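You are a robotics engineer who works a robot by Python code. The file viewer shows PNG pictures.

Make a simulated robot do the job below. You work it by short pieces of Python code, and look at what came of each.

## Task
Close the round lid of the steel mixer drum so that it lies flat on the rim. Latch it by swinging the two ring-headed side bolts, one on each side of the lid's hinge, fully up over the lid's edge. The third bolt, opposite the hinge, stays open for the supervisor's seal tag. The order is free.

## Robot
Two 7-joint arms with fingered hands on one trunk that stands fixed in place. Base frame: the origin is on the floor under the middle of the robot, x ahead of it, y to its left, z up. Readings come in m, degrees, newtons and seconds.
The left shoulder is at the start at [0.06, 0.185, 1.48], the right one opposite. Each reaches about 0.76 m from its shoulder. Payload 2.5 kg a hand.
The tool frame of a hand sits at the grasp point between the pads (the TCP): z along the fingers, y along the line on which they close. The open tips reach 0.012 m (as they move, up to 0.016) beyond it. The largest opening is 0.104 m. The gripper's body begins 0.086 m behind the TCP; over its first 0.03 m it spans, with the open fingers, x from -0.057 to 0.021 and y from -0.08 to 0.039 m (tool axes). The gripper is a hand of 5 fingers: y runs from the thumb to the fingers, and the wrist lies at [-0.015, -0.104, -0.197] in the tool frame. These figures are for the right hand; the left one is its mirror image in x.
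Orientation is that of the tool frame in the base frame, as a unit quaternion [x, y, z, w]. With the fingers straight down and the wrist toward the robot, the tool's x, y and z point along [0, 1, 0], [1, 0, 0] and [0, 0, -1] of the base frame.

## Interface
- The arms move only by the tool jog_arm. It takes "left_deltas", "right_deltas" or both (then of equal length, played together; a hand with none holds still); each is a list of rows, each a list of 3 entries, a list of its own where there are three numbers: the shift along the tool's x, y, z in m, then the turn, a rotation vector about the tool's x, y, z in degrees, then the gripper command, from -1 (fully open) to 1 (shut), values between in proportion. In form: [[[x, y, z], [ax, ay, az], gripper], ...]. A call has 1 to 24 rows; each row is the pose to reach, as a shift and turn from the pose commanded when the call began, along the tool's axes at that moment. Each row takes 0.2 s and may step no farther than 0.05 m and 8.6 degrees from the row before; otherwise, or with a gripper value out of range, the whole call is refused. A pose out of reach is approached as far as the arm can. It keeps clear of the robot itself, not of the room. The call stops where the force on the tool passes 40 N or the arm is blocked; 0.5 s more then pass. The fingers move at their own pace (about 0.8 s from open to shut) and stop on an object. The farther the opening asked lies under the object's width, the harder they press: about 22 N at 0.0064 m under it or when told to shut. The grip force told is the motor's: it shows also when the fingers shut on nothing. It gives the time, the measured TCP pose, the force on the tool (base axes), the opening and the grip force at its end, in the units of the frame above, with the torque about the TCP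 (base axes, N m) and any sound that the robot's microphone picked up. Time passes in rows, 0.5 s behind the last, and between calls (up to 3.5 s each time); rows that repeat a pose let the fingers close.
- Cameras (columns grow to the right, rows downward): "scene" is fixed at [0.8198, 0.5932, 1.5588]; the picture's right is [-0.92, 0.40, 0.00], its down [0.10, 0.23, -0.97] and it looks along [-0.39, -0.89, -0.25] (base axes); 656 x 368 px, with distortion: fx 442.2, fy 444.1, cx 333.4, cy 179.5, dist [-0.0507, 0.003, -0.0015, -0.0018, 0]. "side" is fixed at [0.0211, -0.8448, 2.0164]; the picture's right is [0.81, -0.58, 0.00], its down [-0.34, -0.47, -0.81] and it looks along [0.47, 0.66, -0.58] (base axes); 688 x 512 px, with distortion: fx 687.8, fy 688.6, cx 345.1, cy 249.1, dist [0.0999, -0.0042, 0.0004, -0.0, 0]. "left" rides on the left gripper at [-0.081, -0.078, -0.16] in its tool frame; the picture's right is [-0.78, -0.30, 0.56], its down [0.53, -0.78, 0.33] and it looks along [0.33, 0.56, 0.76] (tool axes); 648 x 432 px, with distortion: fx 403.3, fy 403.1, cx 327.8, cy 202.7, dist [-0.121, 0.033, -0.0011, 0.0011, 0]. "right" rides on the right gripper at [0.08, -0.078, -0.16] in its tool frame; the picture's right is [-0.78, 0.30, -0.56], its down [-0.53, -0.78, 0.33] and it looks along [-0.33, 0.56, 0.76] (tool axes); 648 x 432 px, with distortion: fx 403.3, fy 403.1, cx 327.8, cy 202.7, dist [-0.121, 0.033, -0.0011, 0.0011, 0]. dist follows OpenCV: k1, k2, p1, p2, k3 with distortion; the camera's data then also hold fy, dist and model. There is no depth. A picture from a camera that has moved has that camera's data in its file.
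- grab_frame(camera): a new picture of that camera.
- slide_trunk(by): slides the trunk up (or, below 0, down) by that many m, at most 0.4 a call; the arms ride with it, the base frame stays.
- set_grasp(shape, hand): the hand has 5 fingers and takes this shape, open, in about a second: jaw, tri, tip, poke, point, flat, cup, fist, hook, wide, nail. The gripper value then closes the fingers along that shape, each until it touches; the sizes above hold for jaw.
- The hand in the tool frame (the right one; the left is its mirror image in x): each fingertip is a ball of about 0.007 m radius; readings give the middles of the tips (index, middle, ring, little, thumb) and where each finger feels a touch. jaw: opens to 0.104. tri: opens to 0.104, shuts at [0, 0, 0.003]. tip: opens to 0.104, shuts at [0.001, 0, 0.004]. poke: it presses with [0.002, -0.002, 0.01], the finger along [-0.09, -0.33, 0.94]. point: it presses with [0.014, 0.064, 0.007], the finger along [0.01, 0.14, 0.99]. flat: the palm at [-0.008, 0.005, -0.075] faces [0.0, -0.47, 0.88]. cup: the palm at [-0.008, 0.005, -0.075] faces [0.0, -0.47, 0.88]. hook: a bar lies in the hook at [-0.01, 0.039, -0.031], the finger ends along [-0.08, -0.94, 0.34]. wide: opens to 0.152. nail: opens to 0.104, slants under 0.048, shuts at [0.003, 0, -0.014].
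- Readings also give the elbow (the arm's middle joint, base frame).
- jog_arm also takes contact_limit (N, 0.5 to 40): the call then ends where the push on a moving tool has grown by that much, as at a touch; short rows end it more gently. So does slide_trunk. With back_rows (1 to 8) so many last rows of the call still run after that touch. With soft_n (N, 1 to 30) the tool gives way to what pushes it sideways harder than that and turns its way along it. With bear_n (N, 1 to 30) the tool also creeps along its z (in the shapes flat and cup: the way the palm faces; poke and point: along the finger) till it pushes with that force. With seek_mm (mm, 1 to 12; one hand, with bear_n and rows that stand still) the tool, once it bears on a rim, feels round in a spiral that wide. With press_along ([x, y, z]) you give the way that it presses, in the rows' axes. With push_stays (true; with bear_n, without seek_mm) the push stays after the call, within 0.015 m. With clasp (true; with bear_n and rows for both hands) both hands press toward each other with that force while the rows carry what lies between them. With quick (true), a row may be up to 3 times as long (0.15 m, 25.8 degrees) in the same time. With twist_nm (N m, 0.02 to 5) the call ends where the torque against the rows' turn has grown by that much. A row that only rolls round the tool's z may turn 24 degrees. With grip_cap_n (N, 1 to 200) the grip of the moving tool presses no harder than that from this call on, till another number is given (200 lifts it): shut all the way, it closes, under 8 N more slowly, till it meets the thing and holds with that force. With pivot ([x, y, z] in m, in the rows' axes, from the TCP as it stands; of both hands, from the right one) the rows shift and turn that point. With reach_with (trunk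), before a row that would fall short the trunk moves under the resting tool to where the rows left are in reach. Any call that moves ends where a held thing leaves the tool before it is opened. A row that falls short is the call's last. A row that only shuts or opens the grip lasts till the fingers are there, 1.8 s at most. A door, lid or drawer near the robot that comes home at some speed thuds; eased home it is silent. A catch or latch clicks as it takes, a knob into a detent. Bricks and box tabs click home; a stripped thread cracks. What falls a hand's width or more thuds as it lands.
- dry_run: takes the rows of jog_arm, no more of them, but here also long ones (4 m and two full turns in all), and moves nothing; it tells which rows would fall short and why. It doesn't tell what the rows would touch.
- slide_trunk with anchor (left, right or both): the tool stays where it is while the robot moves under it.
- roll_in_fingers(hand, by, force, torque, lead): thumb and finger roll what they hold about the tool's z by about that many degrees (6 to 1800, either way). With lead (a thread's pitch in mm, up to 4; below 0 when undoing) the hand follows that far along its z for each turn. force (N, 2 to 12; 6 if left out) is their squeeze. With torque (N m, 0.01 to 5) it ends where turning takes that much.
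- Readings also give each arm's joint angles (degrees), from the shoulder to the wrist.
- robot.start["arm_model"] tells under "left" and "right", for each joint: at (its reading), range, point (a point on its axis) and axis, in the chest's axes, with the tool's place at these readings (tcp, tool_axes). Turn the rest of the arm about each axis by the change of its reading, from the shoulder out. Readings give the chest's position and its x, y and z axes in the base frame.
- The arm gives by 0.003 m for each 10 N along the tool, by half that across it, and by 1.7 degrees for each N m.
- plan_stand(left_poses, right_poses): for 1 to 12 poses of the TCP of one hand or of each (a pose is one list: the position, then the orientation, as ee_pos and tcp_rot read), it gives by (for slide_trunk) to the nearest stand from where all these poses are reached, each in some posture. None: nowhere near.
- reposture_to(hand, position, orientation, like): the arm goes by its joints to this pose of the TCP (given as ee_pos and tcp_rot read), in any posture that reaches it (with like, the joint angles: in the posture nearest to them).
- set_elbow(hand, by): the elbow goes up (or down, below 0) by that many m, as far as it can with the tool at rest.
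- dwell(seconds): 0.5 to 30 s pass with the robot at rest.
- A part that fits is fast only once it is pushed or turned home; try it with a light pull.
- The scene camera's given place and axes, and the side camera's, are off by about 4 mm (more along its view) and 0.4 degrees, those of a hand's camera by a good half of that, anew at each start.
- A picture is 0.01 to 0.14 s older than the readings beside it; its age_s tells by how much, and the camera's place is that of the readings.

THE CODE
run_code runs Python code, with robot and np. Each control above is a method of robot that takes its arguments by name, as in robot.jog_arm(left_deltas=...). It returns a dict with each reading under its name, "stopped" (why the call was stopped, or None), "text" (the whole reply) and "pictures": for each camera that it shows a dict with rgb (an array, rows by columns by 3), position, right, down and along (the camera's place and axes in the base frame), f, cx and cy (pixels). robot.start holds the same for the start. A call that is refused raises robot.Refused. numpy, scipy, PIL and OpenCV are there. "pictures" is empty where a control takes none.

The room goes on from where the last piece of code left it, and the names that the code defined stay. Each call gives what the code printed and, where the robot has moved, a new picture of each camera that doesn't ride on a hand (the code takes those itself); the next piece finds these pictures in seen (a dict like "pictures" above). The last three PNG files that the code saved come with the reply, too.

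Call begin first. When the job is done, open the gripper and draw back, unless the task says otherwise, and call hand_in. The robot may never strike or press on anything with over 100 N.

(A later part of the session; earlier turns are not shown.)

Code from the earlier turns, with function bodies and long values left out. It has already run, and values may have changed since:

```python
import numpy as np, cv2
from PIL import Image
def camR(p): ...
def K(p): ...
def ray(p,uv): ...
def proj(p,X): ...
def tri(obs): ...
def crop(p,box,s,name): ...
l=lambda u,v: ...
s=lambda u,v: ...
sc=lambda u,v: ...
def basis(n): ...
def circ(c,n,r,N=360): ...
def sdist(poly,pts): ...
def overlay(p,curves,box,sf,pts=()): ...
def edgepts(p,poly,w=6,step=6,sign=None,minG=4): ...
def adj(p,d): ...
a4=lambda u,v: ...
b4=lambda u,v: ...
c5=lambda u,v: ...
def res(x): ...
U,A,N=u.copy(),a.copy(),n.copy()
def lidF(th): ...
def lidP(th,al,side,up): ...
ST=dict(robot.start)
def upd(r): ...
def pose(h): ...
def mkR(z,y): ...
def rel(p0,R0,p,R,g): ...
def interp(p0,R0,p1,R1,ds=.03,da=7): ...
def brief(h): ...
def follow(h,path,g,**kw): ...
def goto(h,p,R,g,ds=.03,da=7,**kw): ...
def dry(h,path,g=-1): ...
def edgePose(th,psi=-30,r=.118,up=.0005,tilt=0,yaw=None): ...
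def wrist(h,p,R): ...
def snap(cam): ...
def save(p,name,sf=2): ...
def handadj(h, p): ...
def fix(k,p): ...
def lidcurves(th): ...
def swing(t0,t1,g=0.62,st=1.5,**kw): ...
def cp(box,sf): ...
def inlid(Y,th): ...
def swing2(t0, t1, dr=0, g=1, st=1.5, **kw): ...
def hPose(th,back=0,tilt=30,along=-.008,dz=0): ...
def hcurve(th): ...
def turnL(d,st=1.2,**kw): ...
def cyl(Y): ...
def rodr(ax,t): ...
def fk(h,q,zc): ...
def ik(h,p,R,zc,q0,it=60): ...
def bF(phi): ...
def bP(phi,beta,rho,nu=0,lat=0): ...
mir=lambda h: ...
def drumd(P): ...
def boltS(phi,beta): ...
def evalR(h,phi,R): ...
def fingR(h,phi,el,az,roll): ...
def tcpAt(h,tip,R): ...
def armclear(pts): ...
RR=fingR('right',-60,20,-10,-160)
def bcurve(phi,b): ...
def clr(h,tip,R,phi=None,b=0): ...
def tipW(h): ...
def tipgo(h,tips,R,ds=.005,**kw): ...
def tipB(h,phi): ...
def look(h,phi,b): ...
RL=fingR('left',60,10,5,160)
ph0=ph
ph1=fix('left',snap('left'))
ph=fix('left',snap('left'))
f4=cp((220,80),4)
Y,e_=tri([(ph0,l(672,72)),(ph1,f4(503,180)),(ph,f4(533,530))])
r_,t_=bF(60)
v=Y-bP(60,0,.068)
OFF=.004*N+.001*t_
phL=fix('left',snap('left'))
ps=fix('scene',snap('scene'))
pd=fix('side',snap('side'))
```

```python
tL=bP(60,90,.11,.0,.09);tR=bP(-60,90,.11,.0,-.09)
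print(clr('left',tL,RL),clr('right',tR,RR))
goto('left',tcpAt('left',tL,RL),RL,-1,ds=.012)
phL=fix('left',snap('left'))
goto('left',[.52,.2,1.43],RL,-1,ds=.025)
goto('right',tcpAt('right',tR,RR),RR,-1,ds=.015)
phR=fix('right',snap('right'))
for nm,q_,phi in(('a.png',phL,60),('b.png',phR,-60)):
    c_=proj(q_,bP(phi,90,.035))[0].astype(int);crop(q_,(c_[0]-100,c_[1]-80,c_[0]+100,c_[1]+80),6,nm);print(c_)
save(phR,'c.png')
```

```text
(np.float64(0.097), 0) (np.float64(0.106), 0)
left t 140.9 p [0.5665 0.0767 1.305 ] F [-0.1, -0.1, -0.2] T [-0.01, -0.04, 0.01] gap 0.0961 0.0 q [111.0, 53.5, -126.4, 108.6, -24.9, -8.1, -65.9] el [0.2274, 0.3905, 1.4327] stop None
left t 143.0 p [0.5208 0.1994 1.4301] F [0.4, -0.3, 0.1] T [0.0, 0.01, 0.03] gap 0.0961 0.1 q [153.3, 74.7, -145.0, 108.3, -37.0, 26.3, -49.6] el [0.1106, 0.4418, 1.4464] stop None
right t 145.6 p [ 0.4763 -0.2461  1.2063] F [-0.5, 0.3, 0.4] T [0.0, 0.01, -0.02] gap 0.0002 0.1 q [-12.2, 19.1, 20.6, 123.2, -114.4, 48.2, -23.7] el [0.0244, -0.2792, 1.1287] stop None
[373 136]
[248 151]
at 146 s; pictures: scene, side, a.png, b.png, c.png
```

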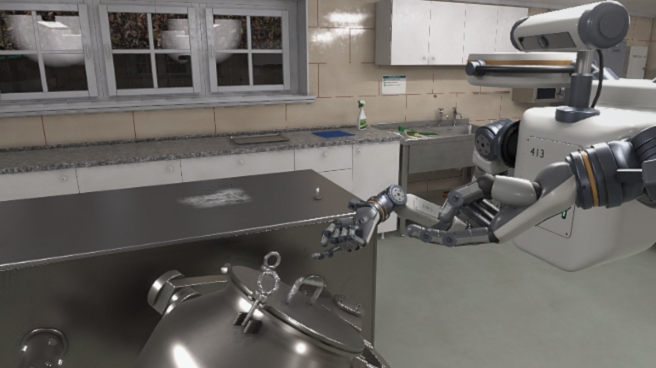

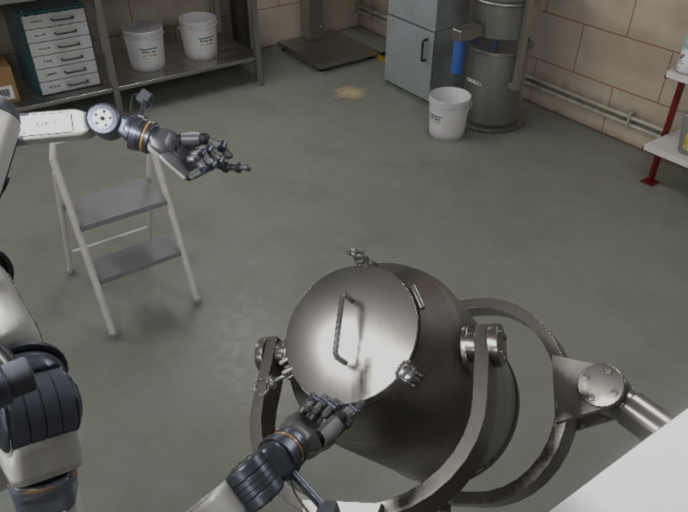

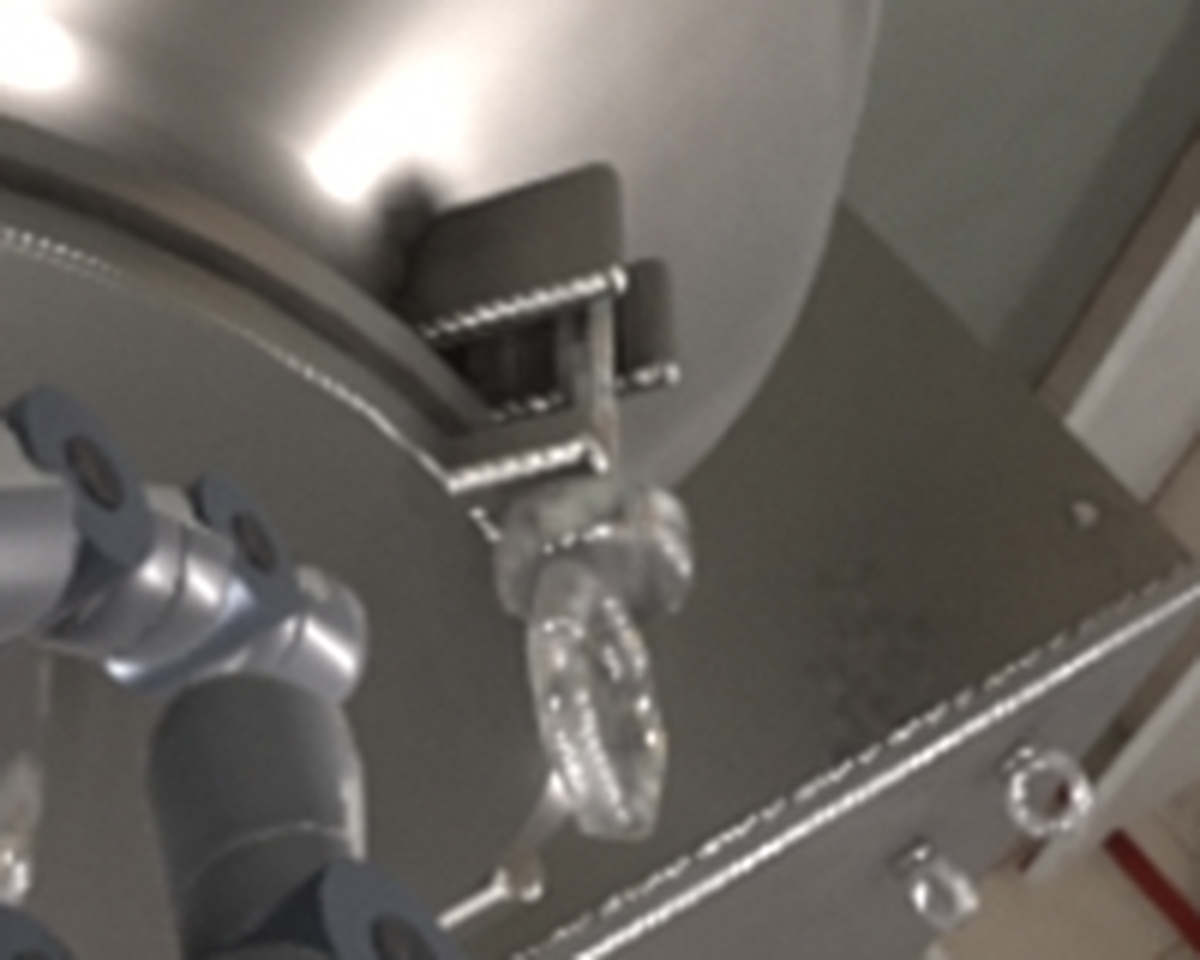

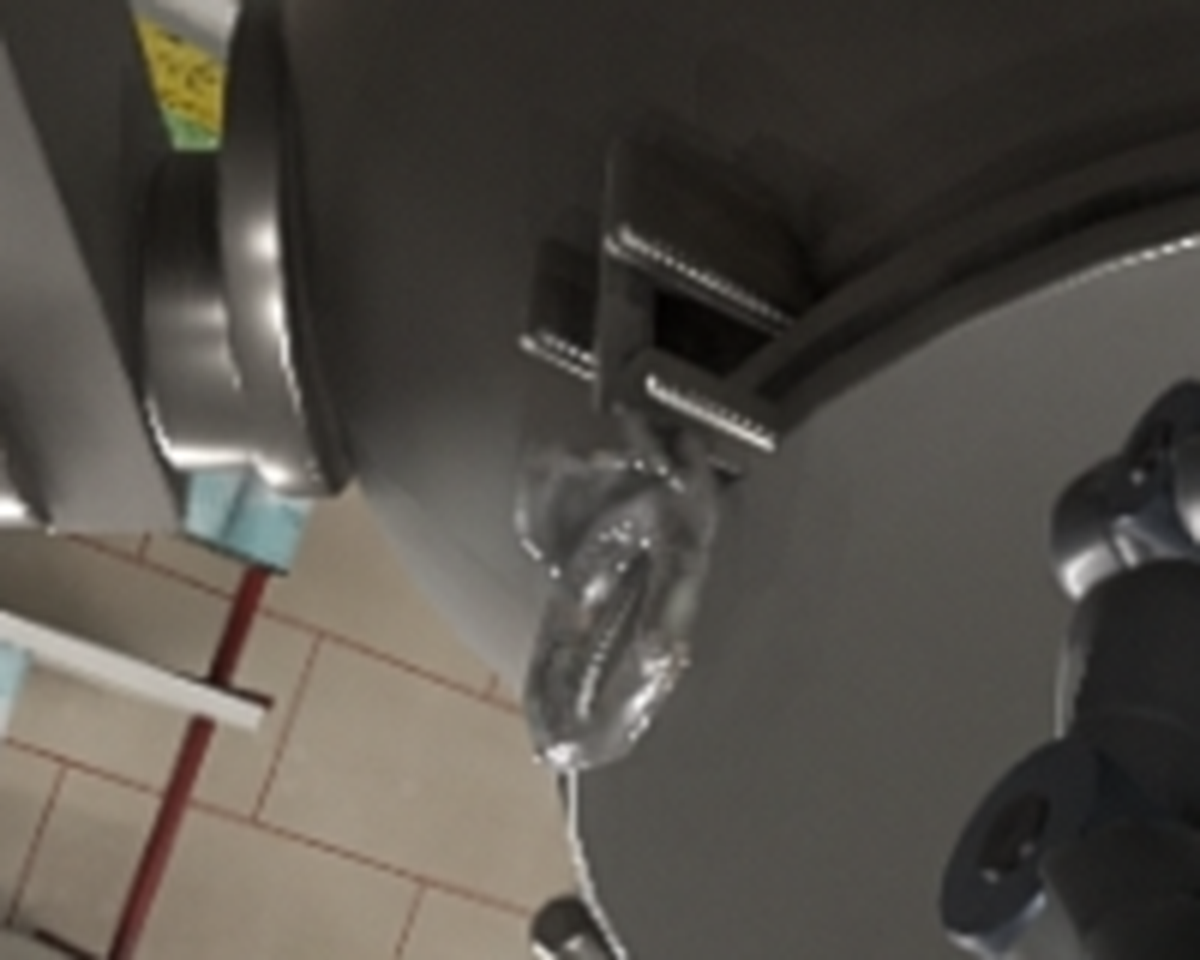

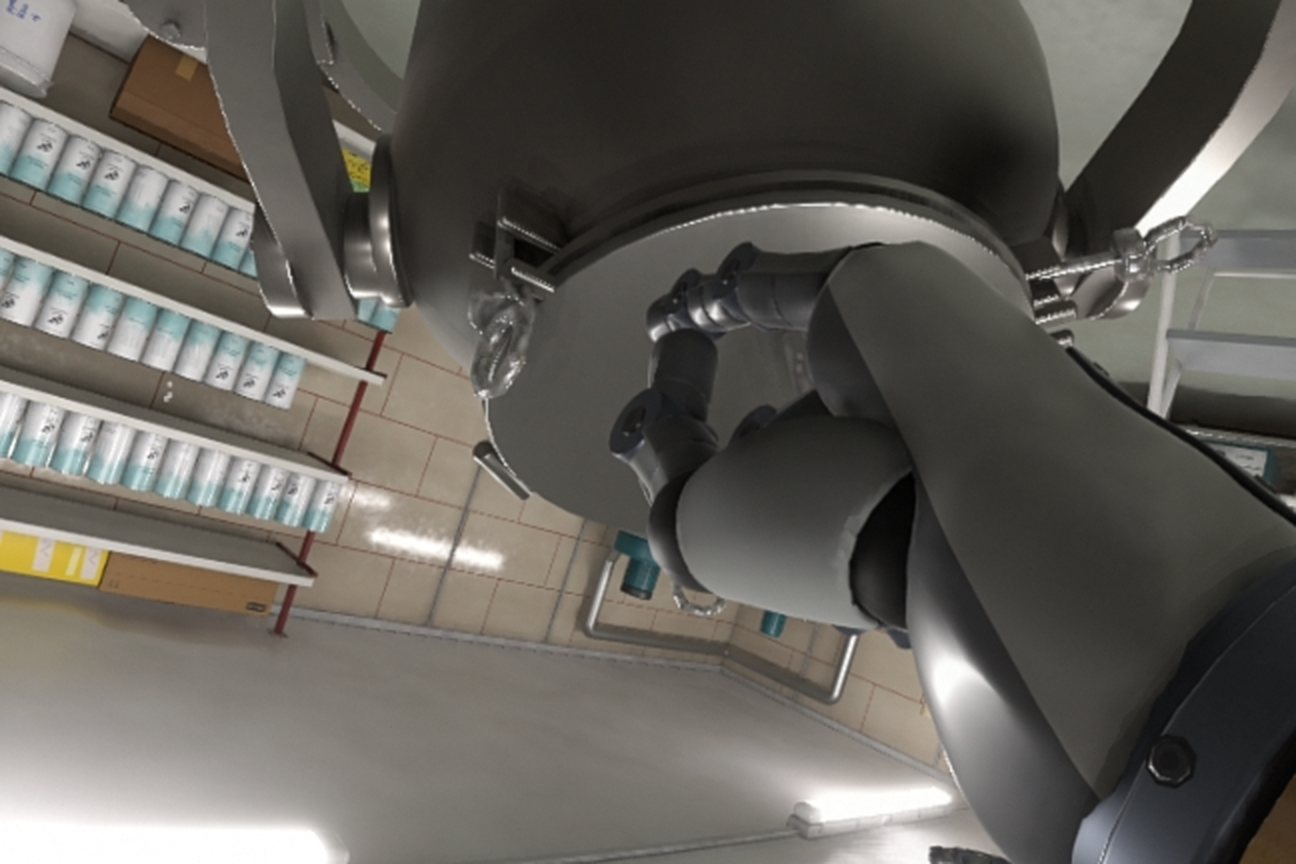

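```python
goto('right',[.44,-.37,1.33],RR,-1,ds=.025)
upd(robot.slide_trunk(by=.10))
for h in('left','right'): upd(robot.set_grasp(shape='jaw',hand=h))
upd(robot.dwell(seconds=3));brief('left');brief('right')
ps=fix('scene',snap('scene'));pd=fix('side',snap('side'))
Image.fromarray(overlay(pd,lidcurves(0)+bcurve(180,0),(240,220,520,430),4)).save('a.png')
crop(ps,(140,230,400,368),5,'b.png')
```

```text
right t 147.6 p [ 0.441  -0.3719  1.3296] F [0.6, -1.0, 0.1] T [0.01, -0.01, 0.02] gap 0.0002 0.1 q [-9.5, 40.4, 48.6, 117.2, -88.0, 66.8, -17.9] el [0.0415, -0.3725, 1.1843] stop None
left t 154.4 p [0.5184 0.1997 1.5305] F [-0.1, 0.4, 0.2] T [-0.03, 0.01, 0.03] gap 0.1018 0.0 q [152.7, 75.0, -144.2, 108.3, -37.6, 26.4, -49.1] el [0.1128, 0.4449, 1.5445] stop None
right t 154.4 p [ 0.4404 -0.3708  1.4298] F [-0.8, -0.1, -1.0] T [0.04, 0.02, 0.01] gap 0.1029 0.0 q [-8.6, 39.7, 48.6, 117.3, -88.6, 67.7, -17.9] el [0.0405, -0.3697, 1.2807] stop None
at 154 s; pictures: scene, side, a.png, b.png
```

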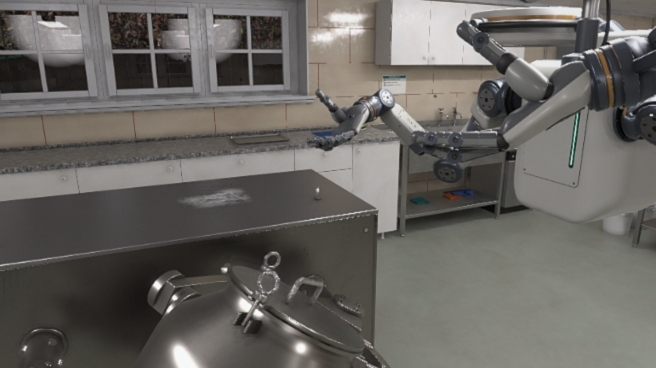

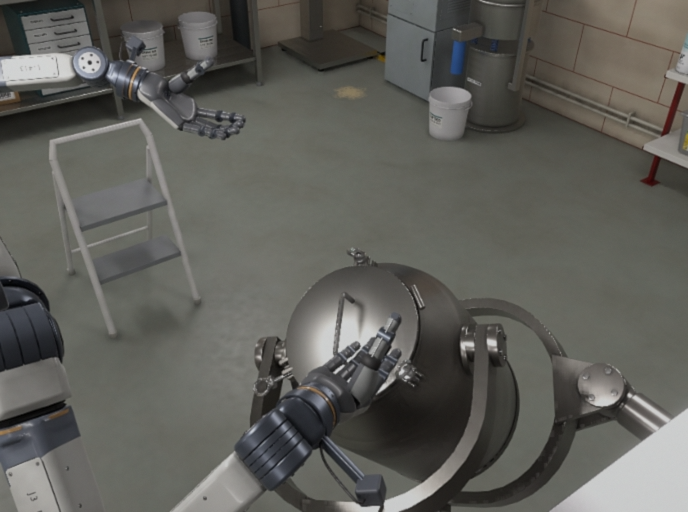

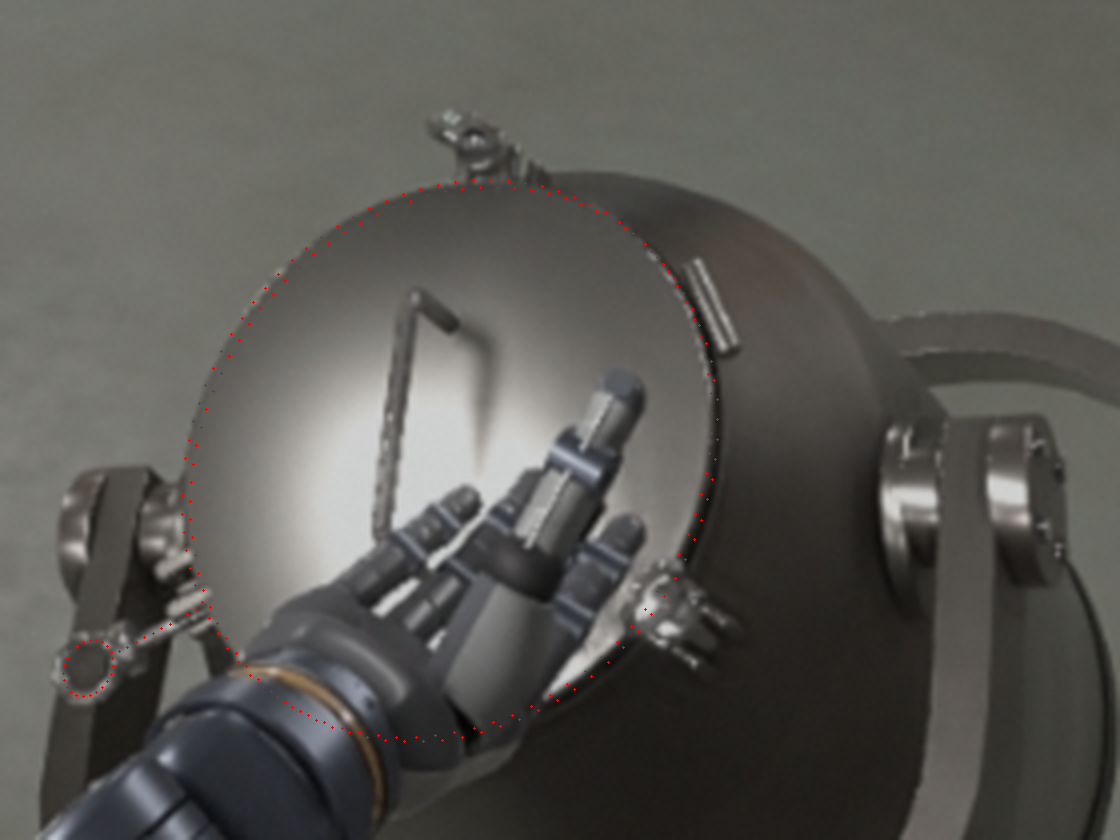

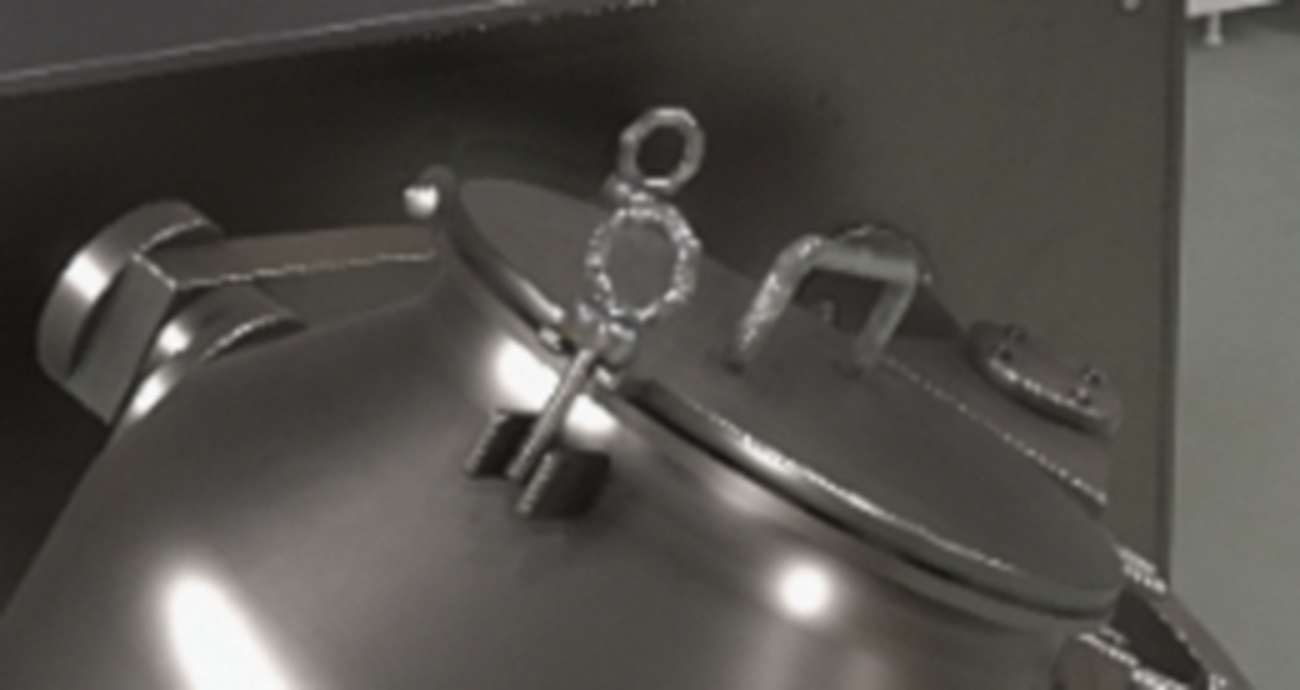

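Request:
hand_in()

```text
Handed in.
```

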